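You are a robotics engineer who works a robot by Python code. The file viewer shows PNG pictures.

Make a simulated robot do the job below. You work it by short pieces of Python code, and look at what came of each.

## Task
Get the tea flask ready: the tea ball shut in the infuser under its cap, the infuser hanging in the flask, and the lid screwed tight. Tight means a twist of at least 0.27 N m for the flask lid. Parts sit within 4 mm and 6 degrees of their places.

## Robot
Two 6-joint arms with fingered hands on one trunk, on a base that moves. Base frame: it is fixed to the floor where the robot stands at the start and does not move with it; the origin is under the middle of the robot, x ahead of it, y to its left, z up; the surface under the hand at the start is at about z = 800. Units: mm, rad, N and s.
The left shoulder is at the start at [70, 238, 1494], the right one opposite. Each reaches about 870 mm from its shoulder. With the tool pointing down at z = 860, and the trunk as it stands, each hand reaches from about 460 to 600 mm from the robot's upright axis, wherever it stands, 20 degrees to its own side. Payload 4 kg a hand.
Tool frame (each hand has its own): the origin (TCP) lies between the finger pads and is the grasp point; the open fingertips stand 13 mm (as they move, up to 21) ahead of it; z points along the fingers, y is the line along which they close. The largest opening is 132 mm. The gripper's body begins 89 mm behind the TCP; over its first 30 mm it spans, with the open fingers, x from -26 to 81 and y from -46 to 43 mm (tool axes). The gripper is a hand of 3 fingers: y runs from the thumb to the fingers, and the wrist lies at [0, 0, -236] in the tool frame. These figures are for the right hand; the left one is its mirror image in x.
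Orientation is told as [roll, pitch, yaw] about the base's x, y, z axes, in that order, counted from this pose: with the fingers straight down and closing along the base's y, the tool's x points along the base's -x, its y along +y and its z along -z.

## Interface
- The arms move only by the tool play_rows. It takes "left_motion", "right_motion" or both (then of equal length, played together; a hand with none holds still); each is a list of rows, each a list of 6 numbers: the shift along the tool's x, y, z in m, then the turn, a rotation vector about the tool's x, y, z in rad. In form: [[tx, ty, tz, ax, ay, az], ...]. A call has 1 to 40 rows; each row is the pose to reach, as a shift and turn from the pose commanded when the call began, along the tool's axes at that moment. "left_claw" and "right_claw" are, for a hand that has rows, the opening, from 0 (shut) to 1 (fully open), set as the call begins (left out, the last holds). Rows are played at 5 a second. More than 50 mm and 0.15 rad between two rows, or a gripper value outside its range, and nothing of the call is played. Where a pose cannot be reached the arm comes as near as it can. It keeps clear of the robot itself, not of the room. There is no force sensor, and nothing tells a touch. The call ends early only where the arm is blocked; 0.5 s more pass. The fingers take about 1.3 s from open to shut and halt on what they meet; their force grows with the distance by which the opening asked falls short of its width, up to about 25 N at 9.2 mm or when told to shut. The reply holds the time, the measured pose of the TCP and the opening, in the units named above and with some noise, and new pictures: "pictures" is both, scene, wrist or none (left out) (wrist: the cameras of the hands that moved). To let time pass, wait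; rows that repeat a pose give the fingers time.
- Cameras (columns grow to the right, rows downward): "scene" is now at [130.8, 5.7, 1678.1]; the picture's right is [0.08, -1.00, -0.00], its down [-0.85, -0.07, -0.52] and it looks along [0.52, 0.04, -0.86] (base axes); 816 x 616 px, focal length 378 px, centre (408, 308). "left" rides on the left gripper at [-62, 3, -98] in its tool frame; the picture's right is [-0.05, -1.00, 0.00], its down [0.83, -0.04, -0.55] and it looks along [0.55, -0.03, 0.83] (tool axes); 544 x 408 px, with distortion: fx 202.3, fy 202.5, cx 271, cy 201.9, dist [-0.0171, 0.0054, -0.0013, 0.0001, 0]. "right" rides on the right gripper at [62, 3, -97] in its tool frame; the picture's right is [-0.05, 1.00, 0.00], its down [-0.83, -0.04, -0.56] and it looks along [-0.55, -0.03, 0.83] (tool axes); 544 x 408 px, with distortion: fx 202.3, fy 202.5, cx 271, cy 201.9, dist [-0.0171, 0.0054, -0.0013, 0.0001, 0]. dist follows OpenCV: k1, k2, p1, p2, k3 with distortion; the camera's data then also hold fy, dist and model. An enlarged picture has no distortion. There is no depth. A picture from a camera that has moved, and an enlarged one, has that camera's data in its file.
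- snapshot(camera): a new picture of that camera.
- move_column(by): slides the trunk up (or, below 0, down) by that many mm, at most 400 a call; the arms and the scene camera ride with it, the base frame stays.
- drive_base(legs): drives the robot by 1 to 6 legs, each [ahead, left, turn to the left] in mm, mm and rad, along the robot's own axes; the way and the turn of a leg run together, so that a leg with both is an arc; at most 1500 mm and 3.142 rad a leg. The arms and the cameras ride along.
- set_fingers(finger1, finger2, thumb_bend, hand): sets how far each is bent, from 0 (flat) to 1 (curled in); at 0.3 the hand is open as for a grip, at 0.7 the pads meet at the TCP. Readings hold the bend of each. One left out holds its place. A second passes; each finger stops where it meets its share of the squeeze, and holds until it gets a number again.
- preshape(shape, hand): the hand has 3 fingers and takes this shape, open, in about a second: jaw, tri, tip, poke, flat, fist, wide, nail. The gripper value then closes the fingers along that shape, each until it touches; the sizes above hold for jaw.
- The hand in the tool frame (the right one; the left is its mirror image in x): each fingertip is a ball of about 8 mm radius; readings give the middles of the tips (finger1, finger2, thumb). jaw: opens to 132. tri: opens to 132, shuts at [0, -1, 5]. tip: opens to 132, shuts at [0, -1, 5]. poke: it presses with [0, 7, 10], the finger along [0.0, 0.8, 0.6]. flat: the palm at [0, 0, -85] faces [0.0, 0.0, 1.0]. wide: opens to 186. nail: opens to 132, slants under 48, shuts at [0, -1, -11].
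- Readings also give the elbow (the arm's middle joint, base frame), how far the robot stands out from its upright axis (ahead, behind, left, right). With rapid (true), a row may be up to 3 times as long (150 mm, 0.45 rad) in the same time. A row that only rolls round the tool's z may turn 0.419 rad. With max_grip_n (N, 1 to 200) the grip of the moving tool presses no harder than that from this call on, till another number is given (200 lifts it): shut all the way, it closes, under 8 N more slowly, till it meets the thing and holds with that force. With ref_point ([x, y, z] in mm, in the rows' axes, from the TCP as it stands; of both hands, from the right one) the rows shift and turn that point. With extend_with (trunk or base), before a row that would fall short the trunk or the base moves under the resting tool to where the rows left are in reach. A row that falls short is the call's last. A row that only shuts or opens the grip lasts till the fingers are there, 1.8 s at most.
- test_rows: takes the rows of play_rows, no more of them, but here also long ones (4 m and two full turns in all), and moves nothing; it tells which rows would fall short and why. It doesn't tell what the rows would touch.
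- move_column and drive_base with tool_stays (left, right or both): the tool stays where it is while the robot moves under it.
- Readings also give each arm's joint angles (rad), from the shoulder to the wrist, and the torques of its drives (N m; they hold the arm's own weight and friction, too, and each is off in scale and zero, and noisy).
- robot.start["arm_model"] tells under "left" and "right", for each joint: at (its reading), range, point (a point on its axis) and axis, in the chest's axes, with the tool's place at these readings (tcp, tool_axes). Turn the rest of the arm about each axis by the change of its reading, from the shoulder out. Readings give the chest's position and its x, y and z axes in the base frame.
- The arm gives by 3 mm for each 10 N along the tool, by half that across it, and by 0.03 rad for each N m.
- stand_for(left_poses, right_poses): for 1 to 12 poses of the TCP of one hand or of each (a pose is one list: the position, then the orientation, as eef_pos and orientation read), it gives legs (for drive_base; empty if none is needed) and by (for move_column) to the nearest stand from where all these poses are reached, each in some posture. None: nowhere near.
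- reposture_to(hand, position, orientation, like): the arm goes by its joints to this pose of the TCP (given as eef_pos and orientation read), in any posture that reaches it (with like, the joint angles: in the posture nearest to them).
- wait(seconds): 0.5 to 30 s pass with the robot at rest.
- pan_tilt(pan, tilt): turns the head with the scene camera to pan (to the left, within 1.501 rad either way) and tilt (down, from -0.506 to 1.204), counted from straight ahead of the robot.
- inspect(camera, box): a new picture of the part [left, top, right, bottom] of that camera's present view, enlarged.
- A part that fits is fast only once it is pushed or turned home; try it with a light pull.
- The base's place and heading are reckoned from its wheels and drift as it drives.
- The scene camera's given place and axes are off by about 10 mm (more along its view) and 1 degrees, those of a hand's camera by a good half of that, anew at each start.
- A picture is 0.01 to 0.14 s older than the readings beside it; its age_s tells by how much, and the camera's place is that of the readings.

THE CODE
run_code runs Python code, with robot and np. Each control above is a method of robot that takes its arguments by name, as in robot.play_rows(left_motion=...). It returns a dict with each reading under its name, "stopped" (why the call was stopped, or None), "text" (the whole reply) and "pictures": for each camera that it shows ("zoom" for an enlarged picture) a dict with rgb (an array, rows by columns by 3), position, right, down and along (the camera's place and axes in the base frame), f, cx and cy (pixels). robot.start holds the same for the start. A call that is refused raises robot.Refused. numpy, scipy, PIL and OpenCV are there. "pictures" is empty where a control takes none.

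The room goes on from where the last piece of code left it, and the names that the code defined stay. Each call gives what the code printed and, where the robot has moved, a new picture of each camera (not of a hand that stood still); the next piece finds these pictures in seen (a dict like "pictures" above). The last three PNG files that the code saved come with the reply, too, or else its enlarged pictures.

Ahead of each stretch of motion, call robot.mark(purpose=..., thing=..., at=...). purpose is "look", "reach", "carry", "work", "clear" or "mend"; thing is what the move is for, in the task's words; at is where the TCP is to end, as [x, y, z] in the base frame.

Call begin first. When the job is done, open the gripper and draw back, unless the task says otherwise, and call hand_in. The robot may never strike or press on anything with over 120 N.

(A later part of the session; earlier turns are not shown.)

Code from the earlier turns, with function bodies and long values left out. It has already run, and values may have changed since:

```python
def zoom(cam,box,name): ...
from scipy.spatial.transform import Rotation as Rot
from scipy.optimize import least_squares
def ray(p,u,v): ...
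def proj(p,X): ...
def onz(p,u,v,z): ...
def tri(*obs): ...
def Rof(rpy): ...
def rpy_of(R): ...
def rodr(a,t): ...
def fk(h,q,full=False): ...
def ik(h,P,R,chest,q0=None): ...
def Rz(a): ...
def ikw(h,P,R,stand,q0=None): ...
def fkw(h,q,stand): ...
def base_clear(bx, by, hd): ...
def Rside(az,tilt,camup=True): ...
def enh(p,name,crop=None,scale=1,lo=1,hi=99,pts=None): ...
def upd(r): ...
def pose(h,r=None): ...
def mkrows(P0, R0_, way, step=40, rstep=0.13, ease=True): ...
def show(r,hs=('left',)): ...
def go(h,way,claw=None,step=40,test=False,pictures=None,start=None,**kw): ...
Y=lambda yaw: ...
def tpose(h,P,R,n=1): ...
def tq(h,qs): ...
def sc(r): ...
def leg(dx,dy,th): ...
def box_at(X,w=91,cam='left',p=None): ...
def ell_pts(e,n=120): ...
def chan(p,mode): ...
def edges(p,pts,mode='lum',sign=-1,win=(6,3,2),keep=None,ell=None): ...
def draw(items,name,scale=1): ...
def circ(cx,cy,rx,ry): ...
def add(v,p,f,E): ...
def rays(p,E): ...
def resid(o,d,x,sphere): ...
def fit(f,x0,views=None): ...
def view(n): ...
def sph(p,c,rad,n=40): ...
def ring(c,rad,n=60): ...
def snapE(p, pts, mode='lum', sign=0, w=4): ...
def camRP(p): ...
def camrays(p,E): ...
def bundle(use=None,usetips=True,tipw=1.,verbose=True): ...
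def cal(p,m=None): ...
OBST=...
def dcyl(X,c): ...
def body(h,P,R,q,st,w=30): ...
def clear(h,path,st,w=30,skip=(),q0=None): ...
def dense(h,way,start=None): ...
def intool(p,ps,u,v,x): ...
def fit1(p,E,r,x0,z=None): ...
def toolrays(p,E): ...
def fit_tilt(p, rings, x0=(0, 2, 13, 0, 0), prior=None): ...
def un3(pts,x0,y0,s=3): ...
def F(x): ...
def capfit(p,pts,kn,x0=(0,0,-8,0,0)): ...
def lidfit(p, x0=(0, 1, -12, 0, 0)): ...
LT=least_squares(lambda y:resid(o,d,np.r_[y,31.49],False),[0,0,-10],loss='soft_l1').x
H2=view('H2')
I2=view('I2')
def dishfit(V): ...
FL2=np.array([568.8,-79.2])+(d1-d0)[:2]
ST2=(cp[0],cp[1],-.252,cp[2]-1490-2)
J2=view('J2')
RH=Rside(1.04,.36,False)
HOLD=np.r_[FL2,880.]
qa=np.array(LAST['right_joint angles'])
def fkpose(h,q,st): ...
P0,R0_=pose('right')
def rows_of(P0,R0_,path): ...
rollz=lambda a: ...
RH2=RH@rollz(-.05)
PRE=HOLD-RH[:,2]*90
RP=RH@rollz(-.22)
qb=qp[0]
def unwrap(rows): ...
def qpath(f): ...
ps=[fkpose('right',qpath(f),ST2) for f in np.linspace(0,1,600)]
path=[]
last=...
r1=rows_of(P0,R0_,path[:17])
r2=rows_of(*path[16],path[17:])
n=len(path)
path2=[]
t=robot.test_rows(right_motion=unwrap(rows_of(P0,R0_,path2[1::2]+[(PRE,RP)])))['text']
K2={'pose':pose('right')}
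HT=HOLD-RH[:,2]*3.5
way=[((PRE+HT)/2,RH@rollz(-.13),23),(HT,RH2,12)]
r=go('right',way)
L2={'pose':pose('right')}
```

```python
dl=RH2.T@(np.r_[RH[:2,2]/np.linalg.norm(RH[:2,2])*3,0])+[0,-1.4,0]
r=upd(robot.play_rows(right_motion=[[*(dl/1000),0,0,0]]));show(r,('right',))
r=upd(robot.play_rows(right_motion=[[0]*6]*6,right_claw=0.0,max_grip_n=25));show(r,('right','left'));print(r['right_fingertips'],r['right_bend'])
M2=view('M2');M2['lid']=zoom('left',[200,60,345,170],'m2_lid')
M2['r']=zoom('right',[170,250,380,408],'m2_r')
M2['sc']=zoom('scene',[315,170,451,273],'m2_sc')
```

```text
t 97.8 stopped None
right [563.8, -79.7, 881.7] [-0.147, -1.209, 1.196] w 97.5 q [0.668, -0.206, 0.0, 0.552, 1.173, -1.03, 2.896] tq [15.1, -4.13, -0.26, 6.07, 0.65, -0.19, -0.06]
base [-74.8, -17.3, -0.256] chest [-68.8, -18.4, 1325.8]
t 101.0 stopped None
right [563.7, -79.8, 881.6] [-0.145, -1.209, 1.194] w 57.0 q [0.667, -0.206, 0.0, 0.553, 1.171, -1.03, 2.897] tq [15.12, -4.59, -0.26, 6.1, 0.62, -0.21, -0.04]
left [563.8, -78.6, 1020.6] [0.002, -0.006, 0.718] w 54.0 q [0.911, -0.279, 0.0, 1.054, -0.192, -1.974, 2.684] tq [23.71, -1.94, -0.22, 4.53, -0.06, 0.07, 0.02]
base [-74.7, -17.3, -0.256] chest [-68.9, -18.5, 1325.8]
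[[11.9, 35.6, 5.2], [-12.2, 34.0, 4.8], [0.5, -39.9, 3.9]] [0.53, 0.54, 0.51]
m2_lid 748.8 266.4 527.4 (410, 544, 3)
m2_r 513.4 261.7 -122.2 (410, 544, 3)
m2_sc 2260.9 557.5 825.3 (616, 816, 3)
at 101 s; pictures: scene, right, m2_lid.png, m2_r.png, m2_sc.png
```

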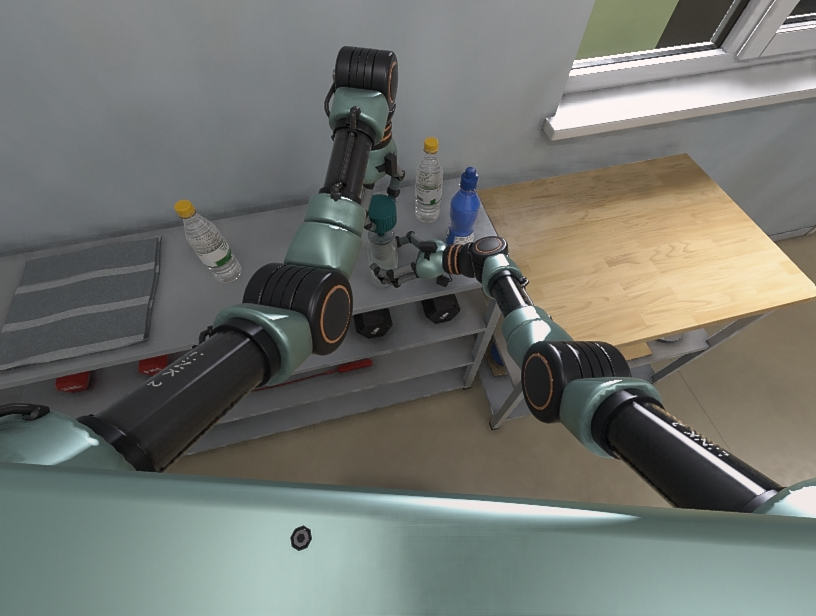

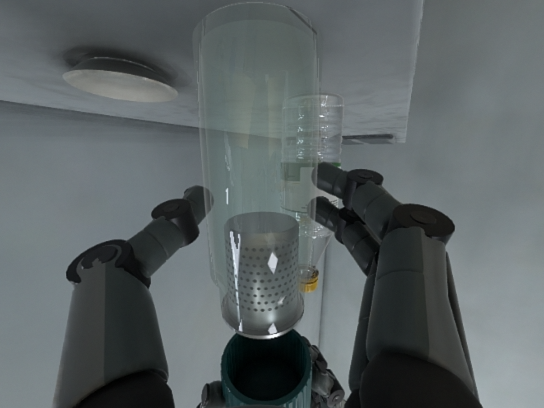

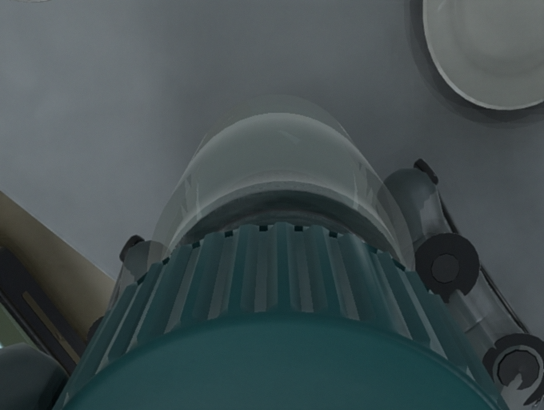

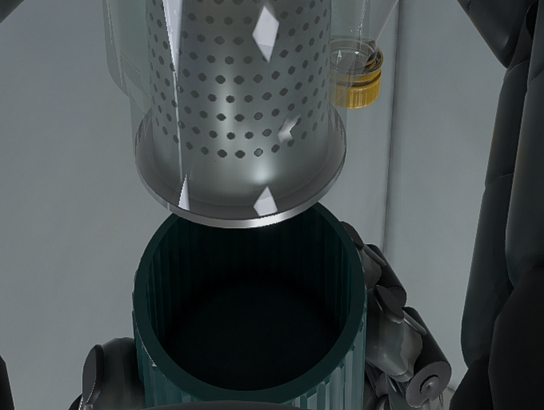

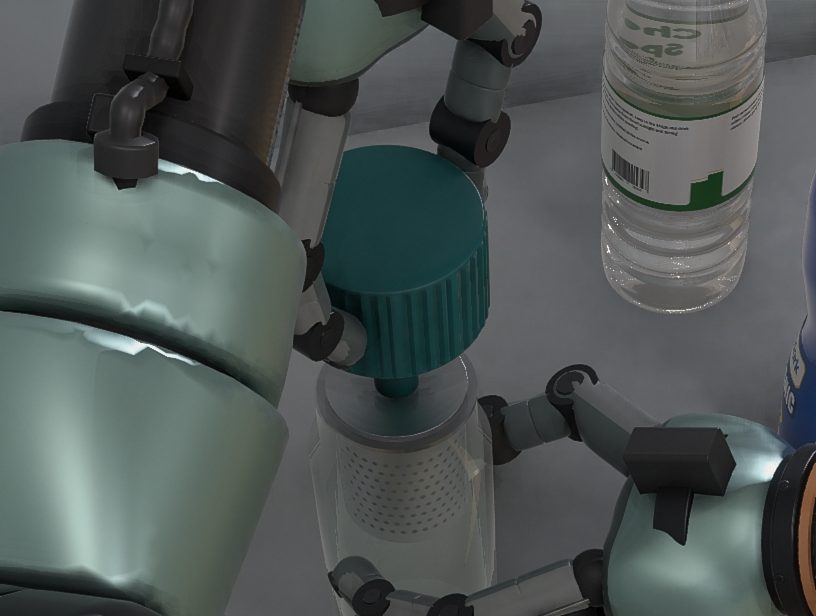

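```python
enh(M2['lid'],'e1',(120,140,440,320),3,2,99)
enh(M2['r'],'e2',(100,80,400,410),3,0,99)
M2['lid2']=zoom('left',[160,110,385,280],'m2_lid2')
pt,e=lidfit(M2['lid2']);o,d=toolrays(M2['lid2'],e);LT2=least_squares(lambda y:resid(o,d,np.r_[y,31.49],False),[0,0,-10],loss='soft_l1').x;print(LT,LT2)
enh(M2['lid2'],'e3',None,2,2,99.5,pts=e)
import os;os.remove('m2_lid2.png')
```

```text
m2_lid2 484.6 268.4 220.9 (410, 544, 3)
[  0.37  -0.51 -11.5 ] [ -0.72  -0.54 -12.17]
at 101 s; pictures: e1.png, e2.png, e3.png
```

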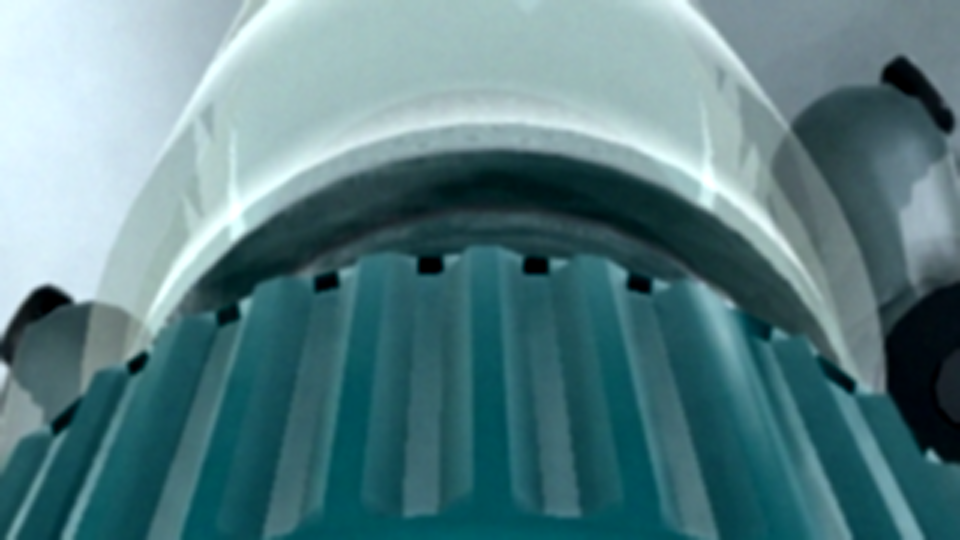

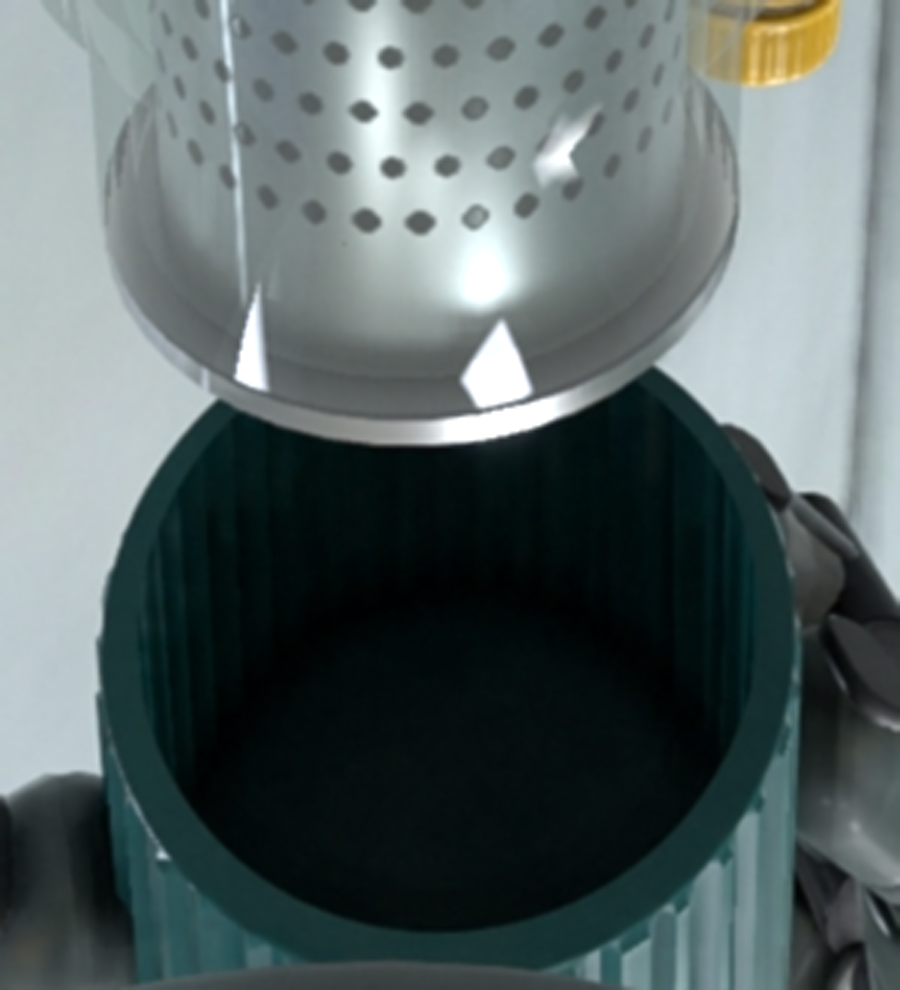

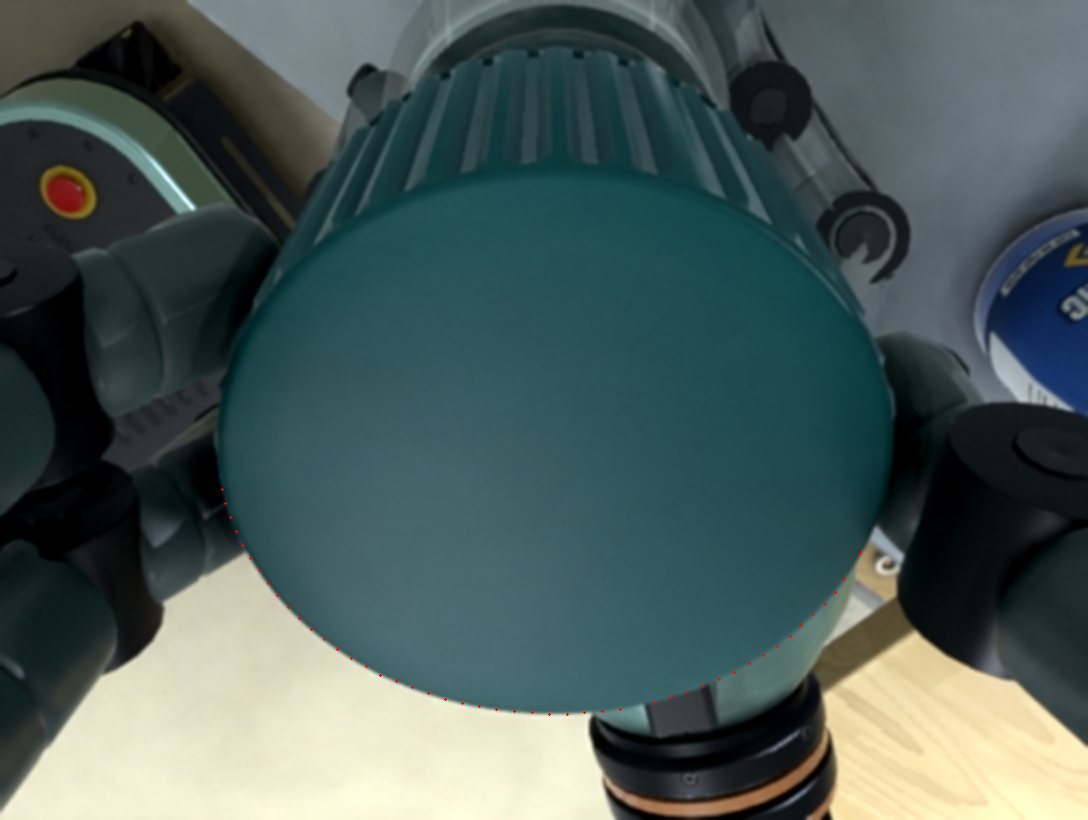

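```python
fl=un3([(178,312),(240,243),(300,203),(380,168),(460,150),(540,150),(620,170),(700,208),(770,268),(820,335)],120,140)
print('flange, left cam',fit1(M2['lid'],fl,27.1,[565,-78],z=950.5))
o,d=rays(cal(M2['lid']),fl);FLL=least_squares(lambda y:resid(o,d,np.r_[y,950.5,27.1],False),[565,-78]).x;print(' fixed r',FLL)
# the same on the picture before the base moved, where the centre is known
e=snapE(H2['lid'],[(185,238),(215,209),(250,195),(285,191),(320,197),(355,214),(380,240)],w=4,sign=0)
o,d=rays(cal(H2['lid']),e);print(' check',least_squares(lambda y:resid(o,d,np.r_[y,950.5,27.1],False),[565,-78],loss='soft_l1').x)
top=un3([(222,430),(240,525),(290,610),(370,673),(460,706),(560,715),(660,700),(760,658),(840,585),(885,490),(892,410),(865,330),(800,243),(720,195),(640,170),(550,162),(460,172),(380,203),(300,262),(245,340)],0,0,2)
xl,s=fit_tilt(M2['lid2'],[(top,31.49,0)],x0=(0,0,-12,0,0));print('lid top',xl[:3],np.degrees(xl[3:]),s)
P,R=M2['pose'];print('lid top world',P+R@LT2)
p=M2['r'];ft=un3([(106,235),(135,320),(200,392),(300,433),(400,445),(500,438),(600,402),(680,340),(730,260)],100,80)
fb=un3([(125,130),(108,180),(104,215),(245,388),(330,411),(420,418),(500,409),(580,384),(738,200),(730,145),(705,95)],100,80)
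li=un3([(235,412),(175,485),(143,570),(140,660),(165,765),(230,857),(330,914),(440,931),(560,915),(660,858),(730,765),(755,660),(745,555),(705,460),(640,380)],100,80)
lo=un3([(215,402),(150,475),(112,570),(102,660),(125,790),(190,880),(290,950),(600,945),(700,880),(775,770),(797,650),(785,545),(735,440),(655,368)],100,80)
o,d1=rays(p,fb);_,d2=rays(p,li);_,d3=rays(p,lo)
s1=least_squares(lambda y:resid(o,d1,np.r_[y,27.1],False),[565,-78,950]);print('flange bottom, right cam',s1.x,np.std(s1.fun))
def F(y,tilt):
    Q=Rot.from_rotvec([y[4],y[5],0]).as_matrix();return np.r_[resid(Q.T@(o-y[:3]),d2@Q,np.array([0,0,0,y[3]]),False),resid(Q.T@(o-y[:3]),d3@Q,np.array([0,0,0,31.8]),False),y[4:]*(1 if tilt else 1e4)]
for t in(0,1):
    s2=least_squares(F,[565,-78,995,28,0,0],args=(t,));print('lid mouth',s2.x[:4],np.degrees(s2.x[4:]),np.std(s2.fun),'rel',s2.x[:3]-s1.x)
```

```text
flange, left cam [567.16 -77.68  26.62]
 fixed r [566.75 -78.05]
 check [570.62 -78.7 ]
lid top [  0.28  -0.58 -11.2 ] [0.13 0.97] 1.1534739056182302
lid top world [ 564.66  -78.6  1032.77]
flange bottom, right cam [572.48 -78.53 953.63] 1.0082591490190236
lid mouth [569.96 -78.35 998.44  28.57] [ 0. -0.] 1.4844147759225141 rel [-2.52  0.18 44.81]
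lid mouth [569.76 -78.65 998.08  28.59] [ 0.75 -0.29] 1.4177682656028232 rel [-2.72 -0.12 44.45]
at 101 s; pictures: none, as the robot has not moved
```

```python
robot.mark(purpose='carry',thing='flask lid',at=[566,-78.4,962])
P,R=pose('left');T=P+[2.2,.2,0]
r=go('left',[(T+[0,0,-25],Y(.75),13),(T+[0,0,-39],Y(.76),7)])
N2=view('N2');N2['r']=zoom('right',[170,250,380,408],'n2_r')
N2['sc']=zoom('scene',[315,170,451,273],'n2_sc')
enh(N2['r'],'e2',(80,60,400,360),3,0,99)
```

```text
t 102.3 stopped None
left [567.6, -78.1, 980.2] [-0.002, -0.002, 0.76] w 54.0 q [0.873, -0.267, 0.0, 0.997, -0.178, -1.874, 2.731] tq [23.99, -2.1, -0.11, 4.41, -0.04, 0.1, 0.05]
base [-74.8, -17.3, -0.256] chest [-68.9, -18.4, 1325.8]
n2_r 513.4 261.7 -122.2 (410, 544, 3)
n2_sc 2260.9 557.5 825.3 (616, 816, 3)
at 102 s; pictures: scene, left, n2_r.png, n2_sc.png, e2.png
```

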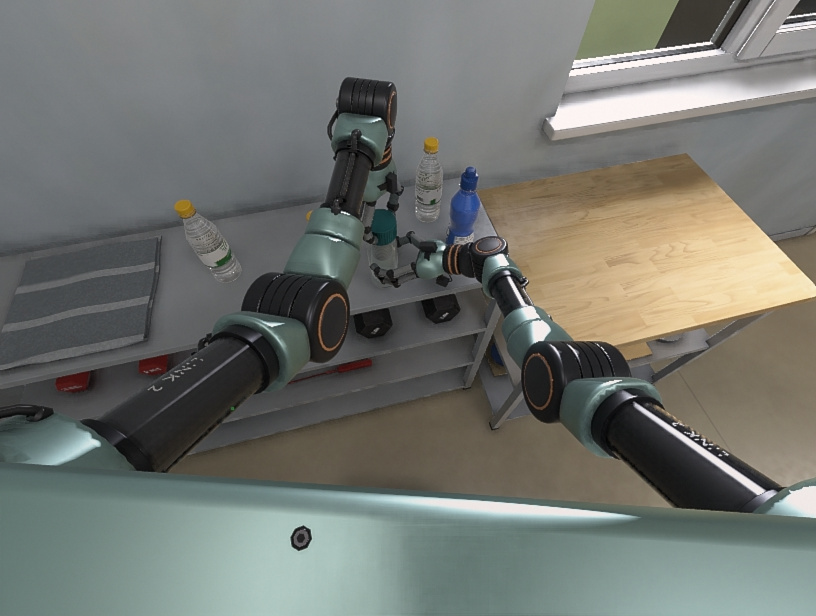

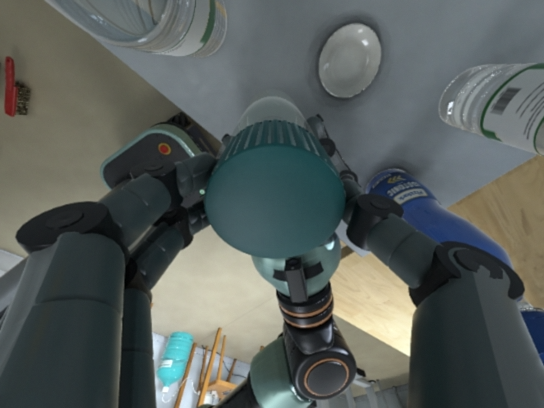

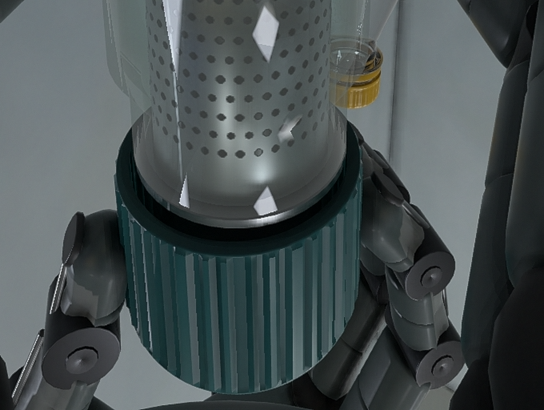

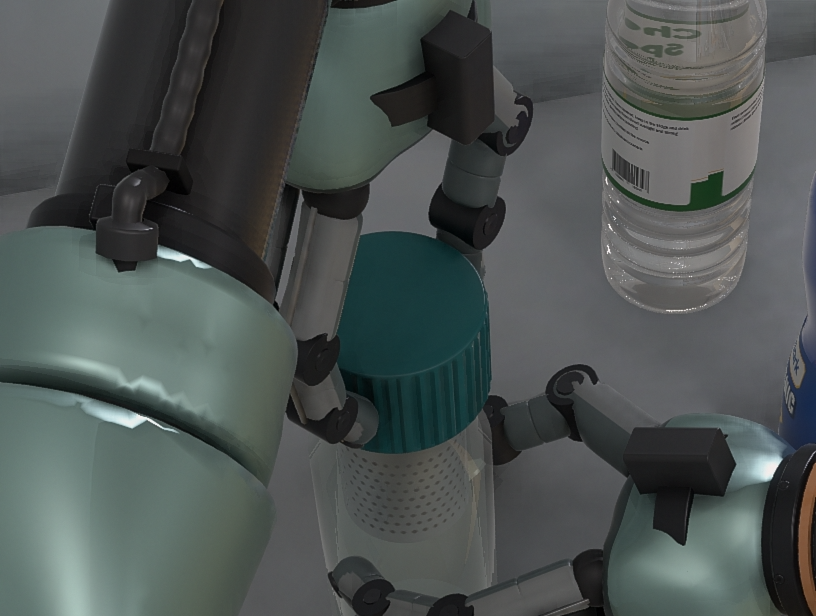

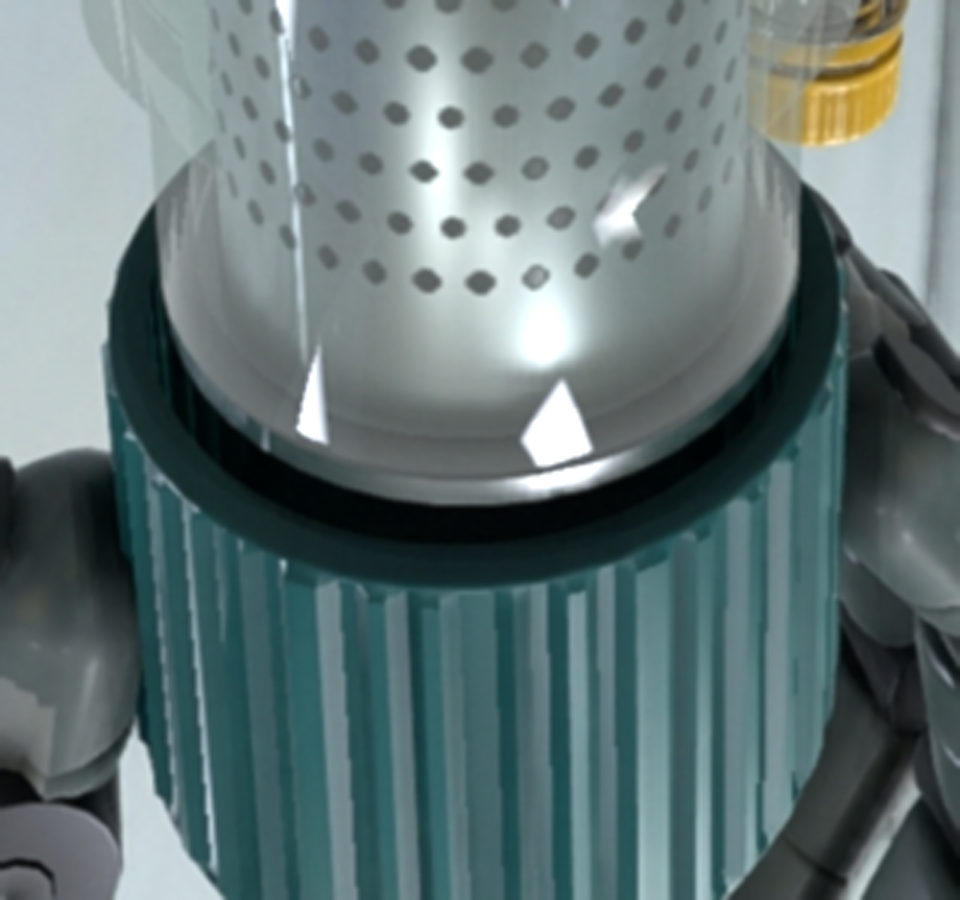

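```python
p=N2['r']
li=un3([(148,290),(152,350),(185,425),(250,488),(340,528),(450,544),(560,533),(670,487),(750,420),(792,340)],80,60)
lo=un3([(155,205),(120,260),(110,330),(130,420),(200,510),(290,565),(420,590),(560,580),(690,528),(790,440),(835,340),(835,250),(802,185)],80,60)
o,d2=rays(p,li);_,d3=rays(p,lo);_,d1=rays(p,fb)
s1=least_squares(lambda y:resid(o,d1,np.r_[y,27.1],False),[565,-78,950])
s2=least_squares(F,[565,-78,960,28,0,0],args=(0,));print('lid mouth',s2.x[:4],np.std(s2.fun),'rel',s2.x[:3]-s1.x)
s3=least_squares(lambda y:F(np.r_[y,s1.x[2]+44.8-40.4,28.57,0,0],0),[565,-78]);print('with known height',s3.x-s1.x[:2],np.std(s3.fun))
```

```text
lid mouth [573.63 -77.71 959.24  28.41] 1.253813350199978 rel [1.17 0.71 5.64]
with known height [ 0.63 -0.  ] 1.7471968517219258
at 102 s; pictures: none, as the robot has not moved
```

```python
P,R=pose('left');T=P+[-.8,-.3,0];Tc=T+[0,0,-18]
r=go('left',[(Tc,Y(.76),2.6),(Tc,Y(.76))]);print('commanded',Tc,'right',r['right_eef_pos'],r['right_joint torques'],r['left_fingertips'])
O2=view('O2');O2['r']=zoom('right',[170,230,380,388],'o2_r')
O2['lid']=zoom('left',[160,110,385,280],'o2_lid')
```

```text
t 104.0 stopped None
left [565.3, -77.5, 965.6] [-0.001, -0.002, 0.76] w 54.0 q [0.862, -0.265, 0.0, 0.967, -0.18, -1.838, 2.735] tq [20.62, -2.85, -0.28, 3.72, 0.25, 0.21, 0.04]
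base [-74.8, -17.3, -0.256] chest [-70.1, -19.1, 1325.6]
commanded [566.8 -78.4 962.2] right [563.4, -79.9, 881.5] [15.24, -5.41, -0.26, 5.63, 0.74, -0.28, -0.02] [[-11.7, 34.9, 4.9], [11.9, 33.8, 6.0], [0.5, -36.6, 4.0]]
o2_r 515.0 261.7 -71.5 (410, 544, 3)
o2_lid 484.6 268.4 220.9 (410, 544, 3)
at 104 s; pictures: scene, left, o2_r.png, o2_lid.png
```

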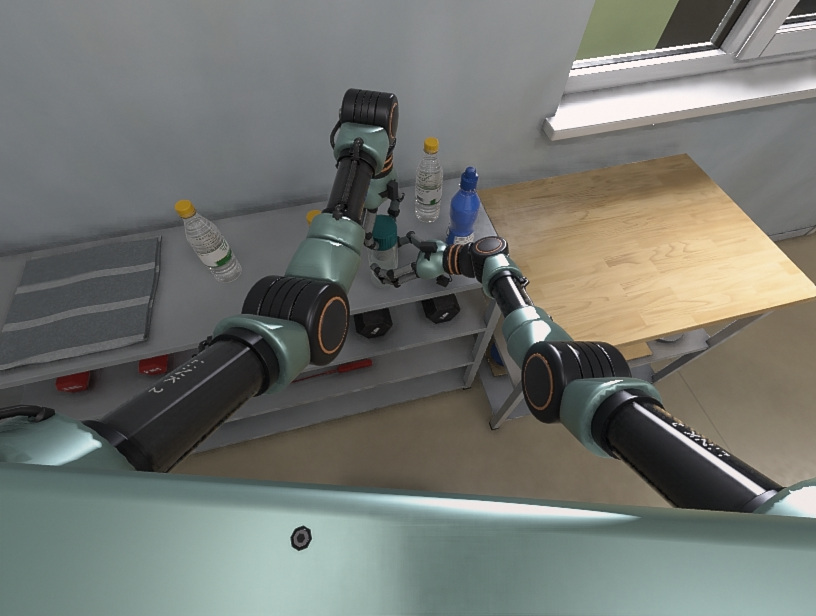

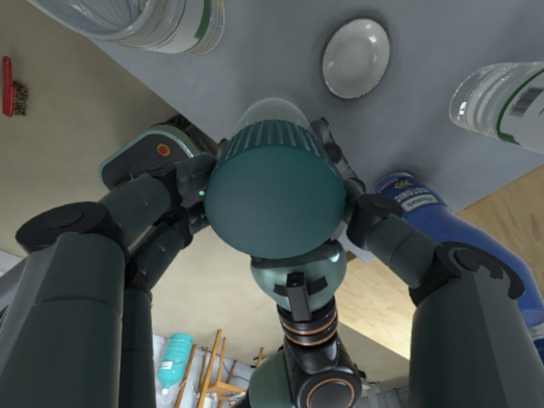

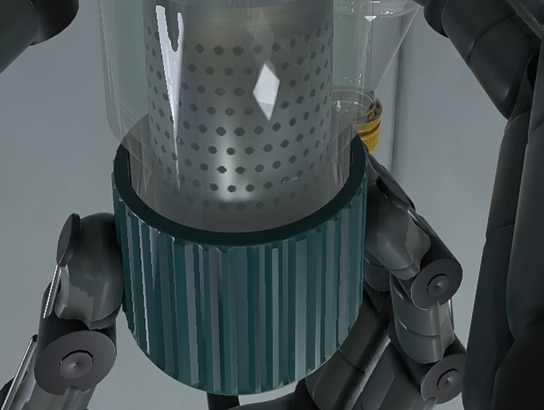

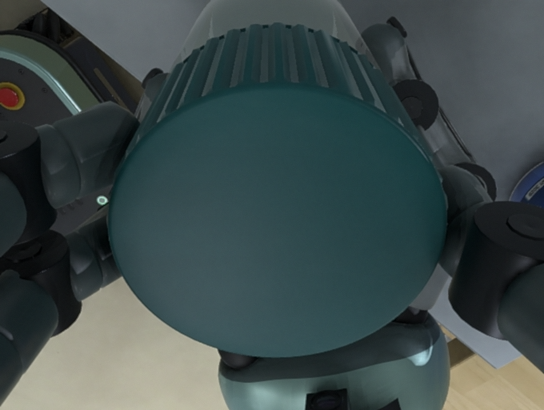

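```python
robot.mark(purpose='work',thing='flask lid',at=[566,-78,961])
TURN=0
def screw(a,dz=0,step=.14):
    global TURN
    n=int(np.ceil(abs(a)/step));rows=[[0,0,dz/1000*i/n,0,0,a*i/n] for i in range(1,n+1)]
    r=upd(robot.play_rows(left_motion=rows,ref_point=[0,-.55,0]));TURN+=a
    print('turn',round(np.degrees(TURN)),'stopped',r['stopped'],r['left_eef_pos'],r['left_orientation'],'w',r['left_grip_width'],'q7',r['left_joint angles'][6],'tq',r['left_joint torques'],'\n   right',r['right_eef_pos'],r['right_orientation'],r['right_joint torques'],r['right_grip_width'])
    return r
r=screw(2.4,1.0)
P2={'r':zoom('right',[170,230,380,388],'p2_r'),'lid':zoom('left',[160,110,385,280],'p2_lid')}
```

```text
turn 138 stopped None [567.5, -78.5, 964.7] [0.004, 0.003, -1.637] w 54.0 q7 0.34 tq [19.72, -2.55, -0.19, 3.58, 0.42, -0.29, -0.08] 
   right [563.3, -80.1, 881.1] [-0.141, -1.206, 1.186] [16.32, -5.4, -0.36, 6.93, 0.94, -0.15, -0.13] 57.3
p2_r 515.0 261.7 -71.5 (410, 544, 3)
p2_lid 484.6 268.4 220.9 (410, 544, 3)
at 108 s; pictures: scene, left, p2_r.png, p2_lid.png
```

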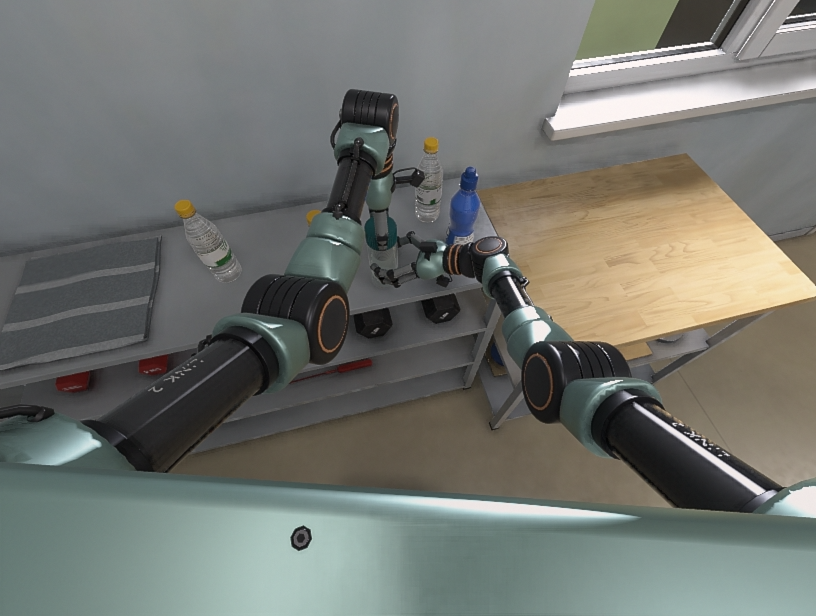

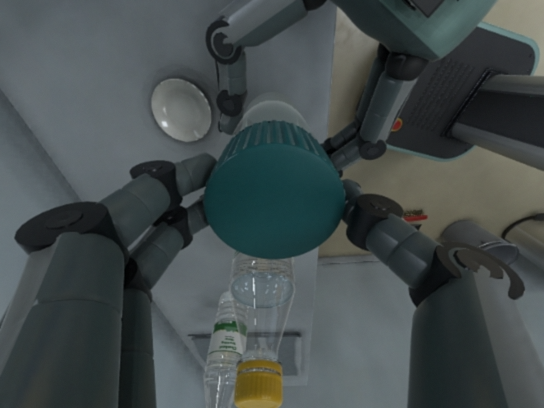

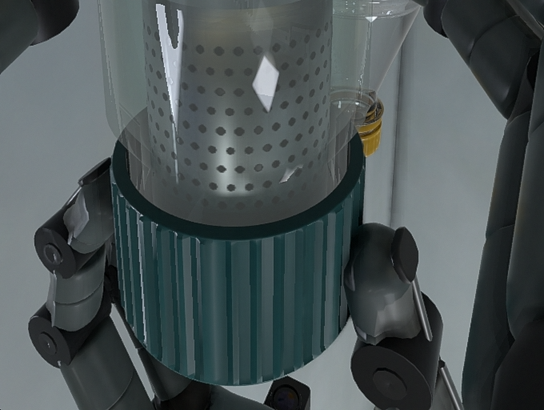

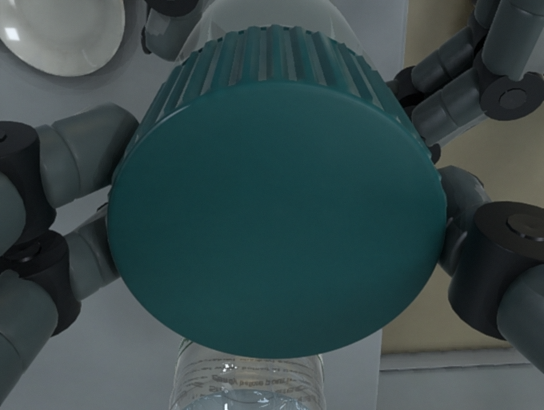

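```python
for a in (1.5,.8,.5):
    r=screw(a,a*.35)
    if r['stopped'] or r['left_joint torques'][6]<-.25: break
Q2={'r':zoom('right',[170,230,380,388],'q2_r'),'lid':zoom('left',[160,110,385,280],'q2_lid')}
```

```text
turn 223 stopped None [566.3, -77.8, 963.9] [0.006, -0.001, 3.138] w 54.3 q7 -1.164 tq [20.09, -3.14, -0.24, 3.97, 0.23, -0.43, -0.01] 
   right [563.3, -80.0, 881.2] [-0.145, -1.206, 1.19] [16.17, -5.47, -0.14, 7.02, 0.77, 0.12, -0.02] 57.0
turn 269 stopped None [565.6, -78.0, 962.9] [0.0, -0.002, 2.344] w 54.3 q7 -1.96 tq [19.54, -3.15, -0.09, 3.89, 0.22, -0.42, -0.04] 
   right [563.2, -79.9, 881.3] [-0.147, -1.206, 1.194] [16.15, -5.38, -0.42, 6.95, 0.86, 0.2, -0.03] 57.0
turn 298 stopped None [565.6, -78.0, 962.7] [0.0, 0.001, 1.842] w 54.3 q7 -2.464 tq [19.41, -3.27, -0.17, 3.95, 0.26, -0.32, -0.03] 
   right [563.3, -80.0, 881.3] [-0.145, -1.206, 1.192] [16.0, -5.47, -0.29, 6.79, 0.82, 0.1, -0.05] 57.0
q2_r 515.0 261.7 -71.5 (410, 544, 3)
q2_lid 484.6 268.4 220.9 (410, 544, 3)
at 113 s; pictures: scene, left, q2_r.png, q2_lid.png
```

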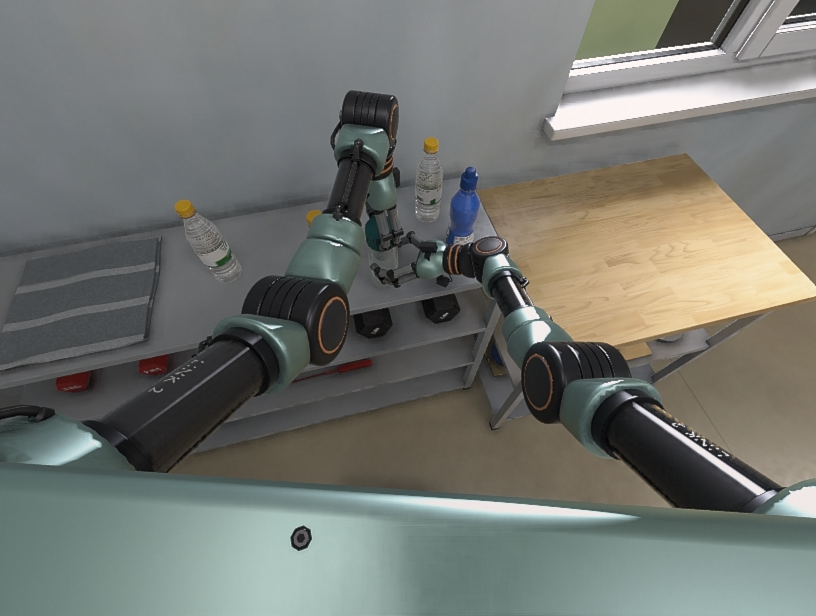

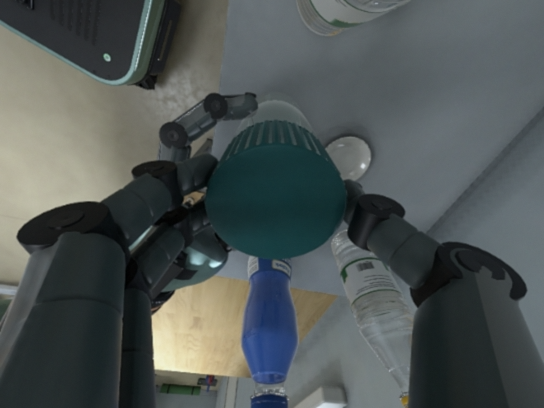

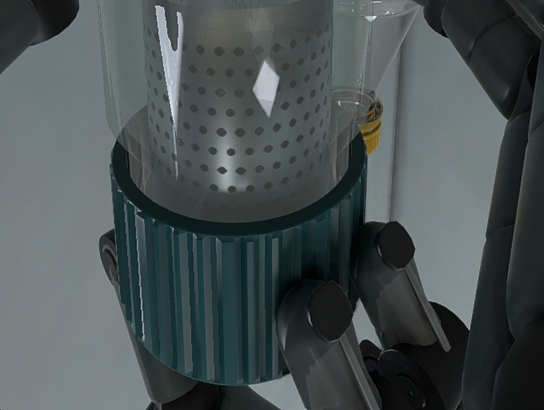

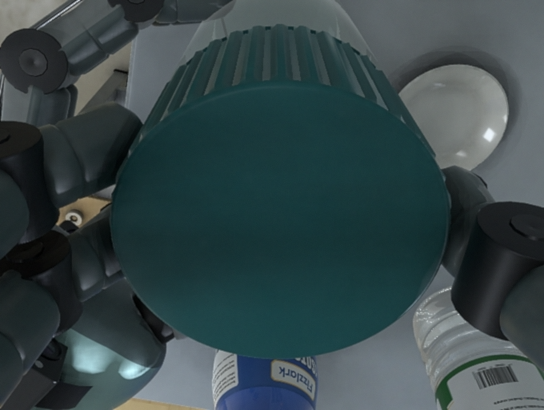

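```python
r=screw(.46,.15)
R2={'r':zoom('right',[170,230,380,388],'r2_r')}
```

```text
turn 324 stopped None [565.2, -77.8, 962.4] [-0.001, 0.0, 1.381] w 54.4 q7 -2.927 tq [18.42, -3.29, -0.28, 3.21, 0.35, -0.27, -0.02] 
   right [563.1, -80.1, 881.3] [-0.147, -1.207, 1.192] [16.68, -5.46, -0.43, 6.32, 0.9, 0.16, -0.06] 57.0
r2_r 515.0 261.7 -71.5 (410, 544, 3)
at 115 s; pictures: scene, left, r2_r.png
```

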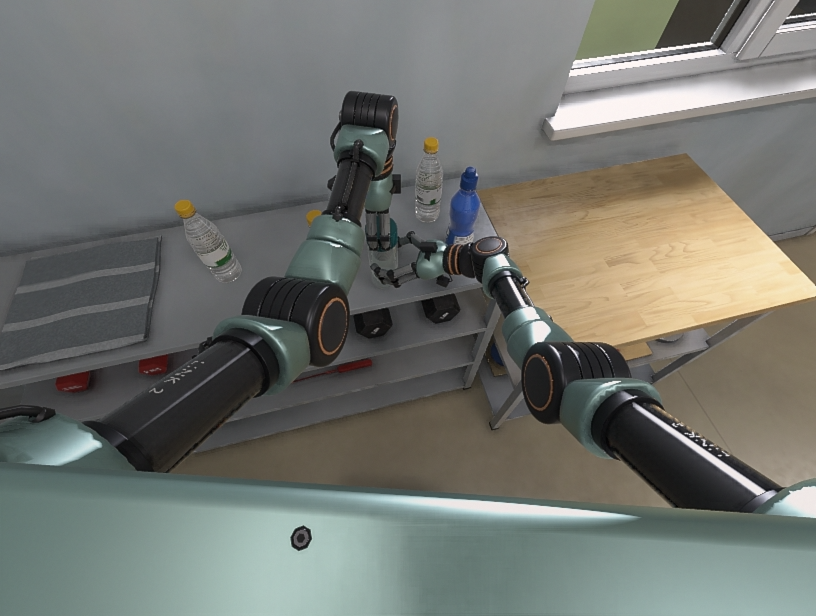

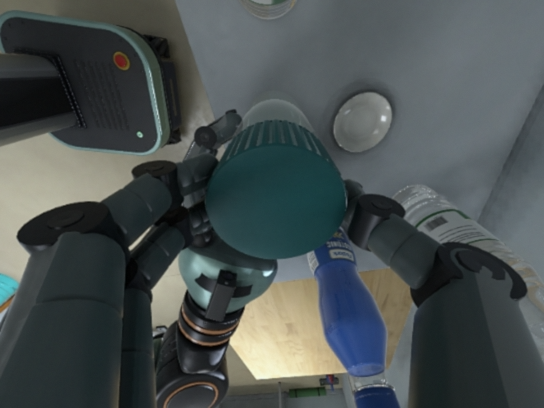

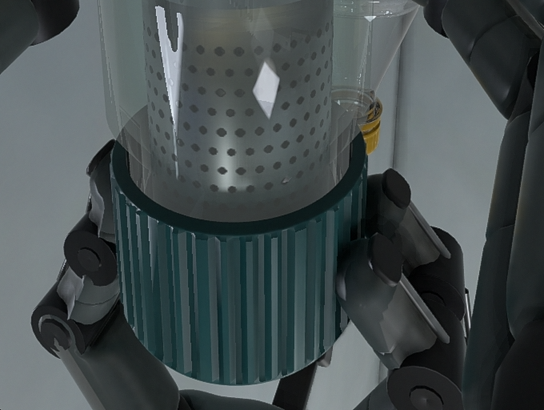

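```python
r=upd(robot.play_rows(left_motion=[[0]*6]*2,left_claw=75/132));print(r['left_grip_width'],r['left_fingertips'],r['left_eef_pos'])
assert r['left_grip_width']>68
n=9;r=upd(robot.play_rows(left_motion=[[0,0,0,0,0,-3.5*i/n] for i in range(1,n+1)]));show(r);print(r['left_fingertips'])
S2=view('S2');S2['lid']=zoom('left',[160,110,385,280],'s2_lid')
pt,e=lidfit(S2['lid'],x0=(0,0,-14));o,d=toolrays(S2['lid'],e);LT3=least_squares(lambda y:resid(o,d,np.r_[y,31.49],False),[0,0,-10],loss='soft_l1').x;print('lid in tool',LT3)
S2['r']=zoom('right',[170,230,380,388],'s2_r')
```

```text
74.5 [[-11.2, 45.4, 5.2], [12.2, 45.4, 5.9], [-0.1, -46.0, 4.3]] [562.9, -77.8, 961.6]
t 118.9 stopped None
left [565.4, -78.8, 961.6] [-0.004, 0.0, -1.394] w 74.6 q [0.859, -0.264, 0.0, 0.962, -0.175, -1.833, 0.579] tq [23.47, -2.0, -0.16, 4.6, 0.01, 0.11, 0.02]
base [-74.8, -17.3, -0.256] chest [-70.0, -18.7, 1326.7]
[[-11.2, 45.4, 5.2], [12.2, 45.4, 5.9], [-0.1, -46.0, 4.3]]
s2_lid 484.6 268.4 220.9 (410, 544, 3)
lid in tool [ -0.15   2.01 -12.8 ]
s2_r 515.0 261.7 -71.5 (410, 544, 3)
at 119 s; pictures: scene, left, s2_lid.png, s2_r.png
```

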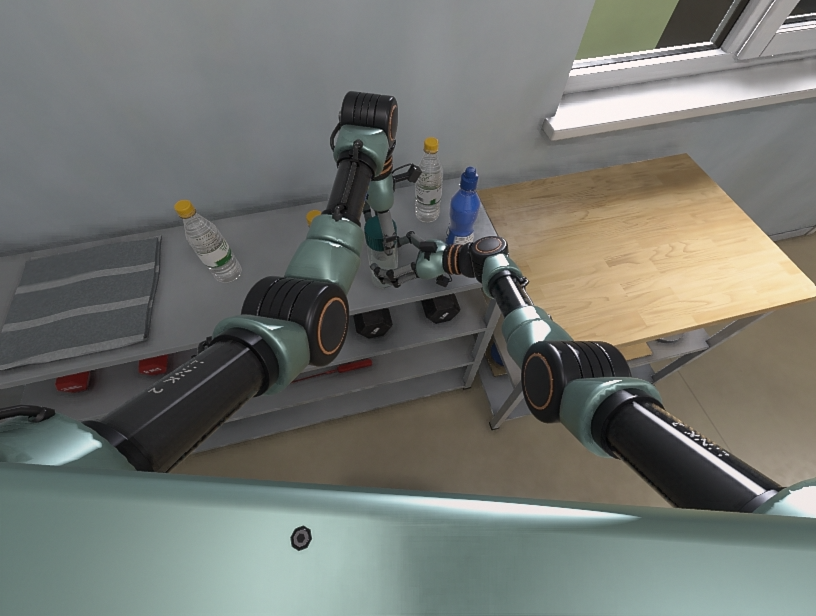

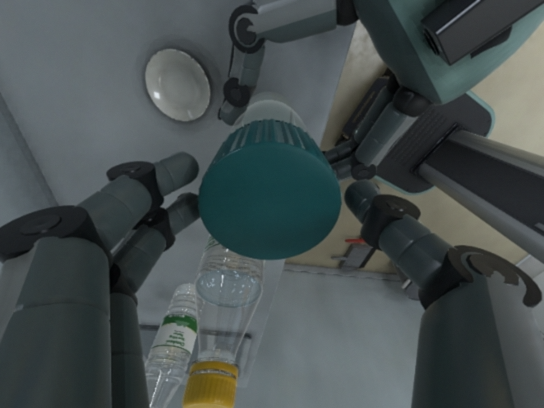

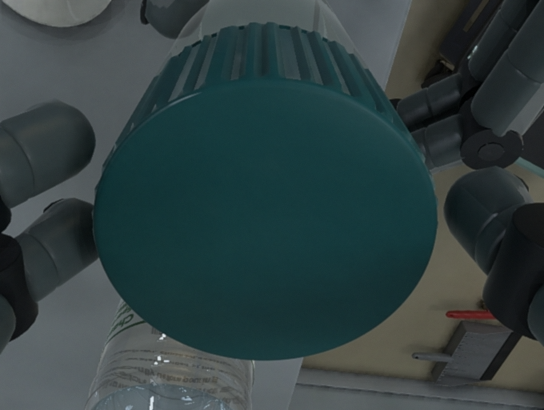

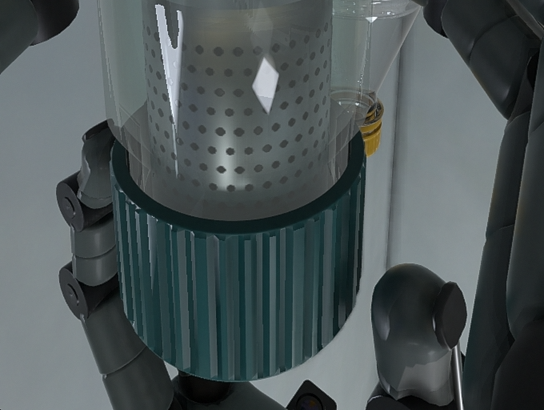

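```python
r=upd(robot.play_rows(left_motion=[[0,.0017,0,0,0,0]]*5,left_claw=0.0,max_grip_n=16));show(r);print(r['left_fingertips'])
T2={'lid':zoom('left',[160,110,385,280],'t2_lid')}
pt,e=lidfit(T2['lid']);o,d=toolrays(T2['lid'],e);LT3=least_squares(lambda y:resid(o,d,np.r_[y,31.49],False),[0,0,-10],loss='soft_l1').x;print('lid in tool',LT3)
def screw(a,dz=0,step=.14):
    global TURN
    n=int(np.ceil(abs(a)/step));rows=[[0,0,dz/1000*i/n,0,0,a*i/n] for i in range(1,n+1)]
    r=upd(robot.play_rows(left_motion=rows,ref_point=[0,float(np.clip(LT3[1],-1,1)),0]));TURN+=a
    print('turn',round(np.degrees(TURN)),'stopped',r['stopped'],r['left_eef_pos'],r['left_orientation'],'w',r['left_grip_width'],'q7',r['left_joint angles'][6],'tq',r['left_joint torques'],'\n   right',r['right_eef_pos'],r['right_orientation'],r['right_joint torques'],r['right_grip_width'])
    return r
assert r['left_grip_width']<60
for a in (.7,.7,.7):
    r=screw(a,a*.6)
    if r['stopped'] or r['left_joint torques'][6]<-.15: break
U2={'r':zoom('right',[170,230,380,388],'u2_r'),'lid':zoom('left',[160,110,385,280],'u2_lid')}
```

```text
t 120.3 stopped None
left [567.0, -76.4, 962.0] [-0.003, -0.001, -1.4] w 54.1 q [0.859, -0.262, 0.0, 0.96, -0.173, -1.831, 0.576] tq [23.16, -2.19, 0.08, 4.84, -0.07, 0.1, -0.01]
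base [-74.8, -17.3, -0.256] chest [-70.0, -18.7, 1326.7]
[[-11.8, 36.2, 5.5], [12.3, 36.1, 5.1], [0.1, -36.0, 3.8]]
t2_lid 484.6 268.4 220.9 (410, 544, 3)
lid in tool [ -0.66   1.22 -13.06]
turn 364 stopped None [567.2, -76.5, 962.2] [-0.006, 0.0, -2.102] w 54.3 q7 -0.126 tq [25.54, -2.07, -0.14, 5.17, -0.02, 0.03, 0.0] 
   right [565.3, -78.8, 880.1] [-0.143, -1.205, 1.192] [15.08, -4.25, -0.36, 5.49, 0.42, -0.18, -0.09] 57.1
turn 405 stopped None [566.6, -76.9, 960.7] [0.002, -0.004, -2.8] w 54.3 q7 -0.826 tq [24.81, -2.79, -0.05, 4.9, 0.02, -0.43, -0.05] 
   right [565.1, -78.6, 880.1] [-0.155, -1.205, 1.201] [14.22, -3.83, -0.38, 6.02, 0.28, 0.14, 0.12] 56.9
turn 445 stopped None [567.8, -76.6, 960.8] [0.001, -0.004, 2.784] w 54.2 q7 -1.524 tq [24.34, -2.97, -0.09, 4.92, 0.07, -0.43, -0.01] 
   right [565.0, -78.5, 880.1] [-0.157, -1.206, 1.205] [14.14, -3.26, -0.28, 5.86, 0.32, 0.29, 0.09] 56.9
u2_r 515.0 261.7 -71.5 (410, 544, 3)
u2_lid 484.6 268.4 220.9 (410, 544, 3)
at 125 s; pictures: scene, left, t2_lid.png, u2_r.png, u2_lid.png
```

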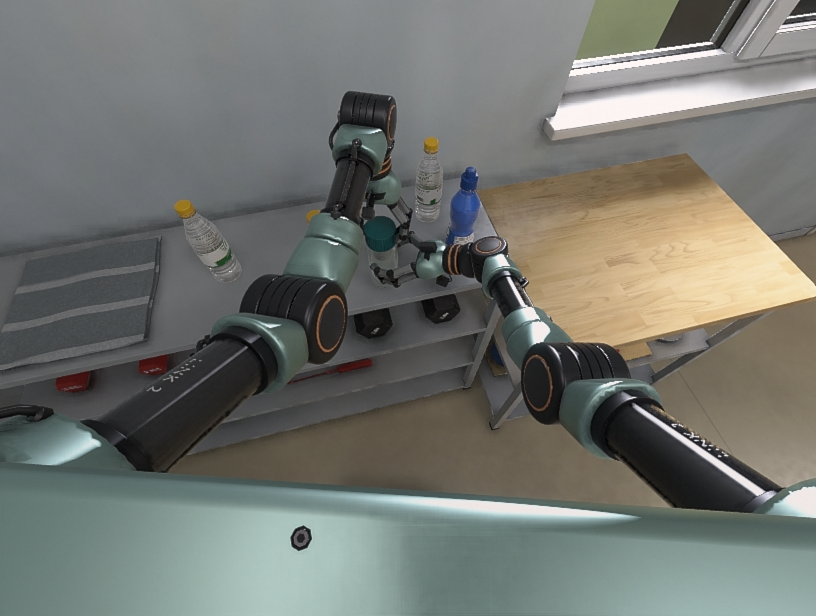

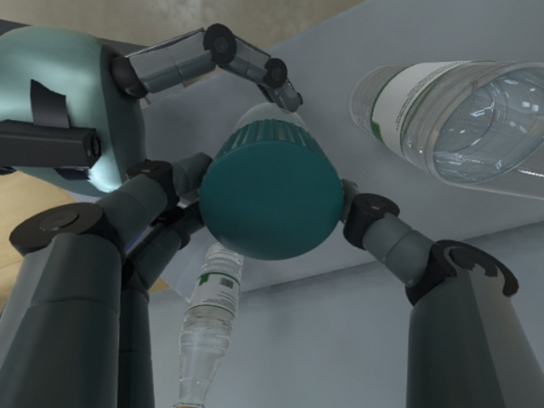

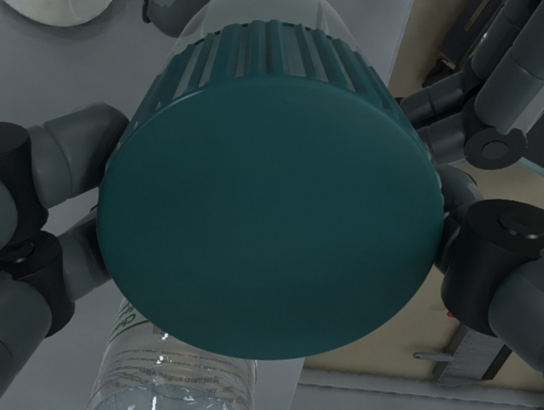

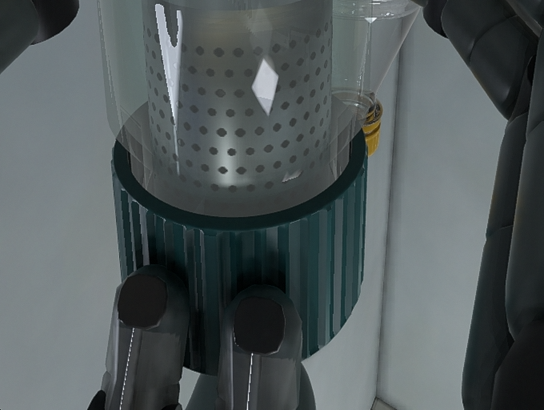

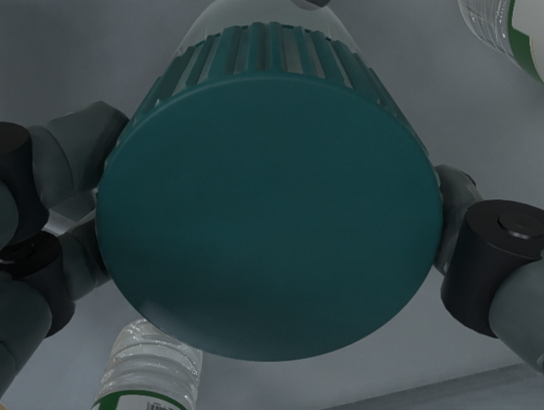

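```python
for a in (.7,.7):
    r=screw(a,a*.7)
    if r['stopped'] or r['left_joint torques'][6]<-.15: break
V2={'r':zoom('right',[170,230,380,388],'v2_r'),'lid':zoom('left',[160,110,385,280],'v2_lid')}
```

```text
turn 485 stopped None [567.9, -76.3, 960.7] [0.001, 0.003, 2.085] w 54.3 q7 -2.224 tq [23.69, -2.36, -0.1, 4.96, -0.03, -0.53, -0.04] 
   right [565.1, -78.3, 880.1] [-0.155, -1.206, 1.203] [14.47, -2.59, -0.31, 6.11, 0.3, 0.37, 0.1] 56.9
turn 525 stopped None [568.8, -77.5, 959.3] [0.004, -0.001, 1.379] w 54.3 q7 -2.925 tq [24.84, -1.46, -0.05, 4.92, -0.15, -0.36, -0.05] 
   right [565.3, -78.6, 880.0] [-0.147, -1.204, 1.194] [15.17, -3.12, -0.2, 5.58, 0.36, 0.23, -0.06] 56.9
v2_r 515.0 261.7 -71.5 (410, 544, 3)
v2_lid 484.6 268.4 220.9 (410, 544, 3)
at 128 s; pictures: scene, left, v2_r.png, v2_lid.png
```

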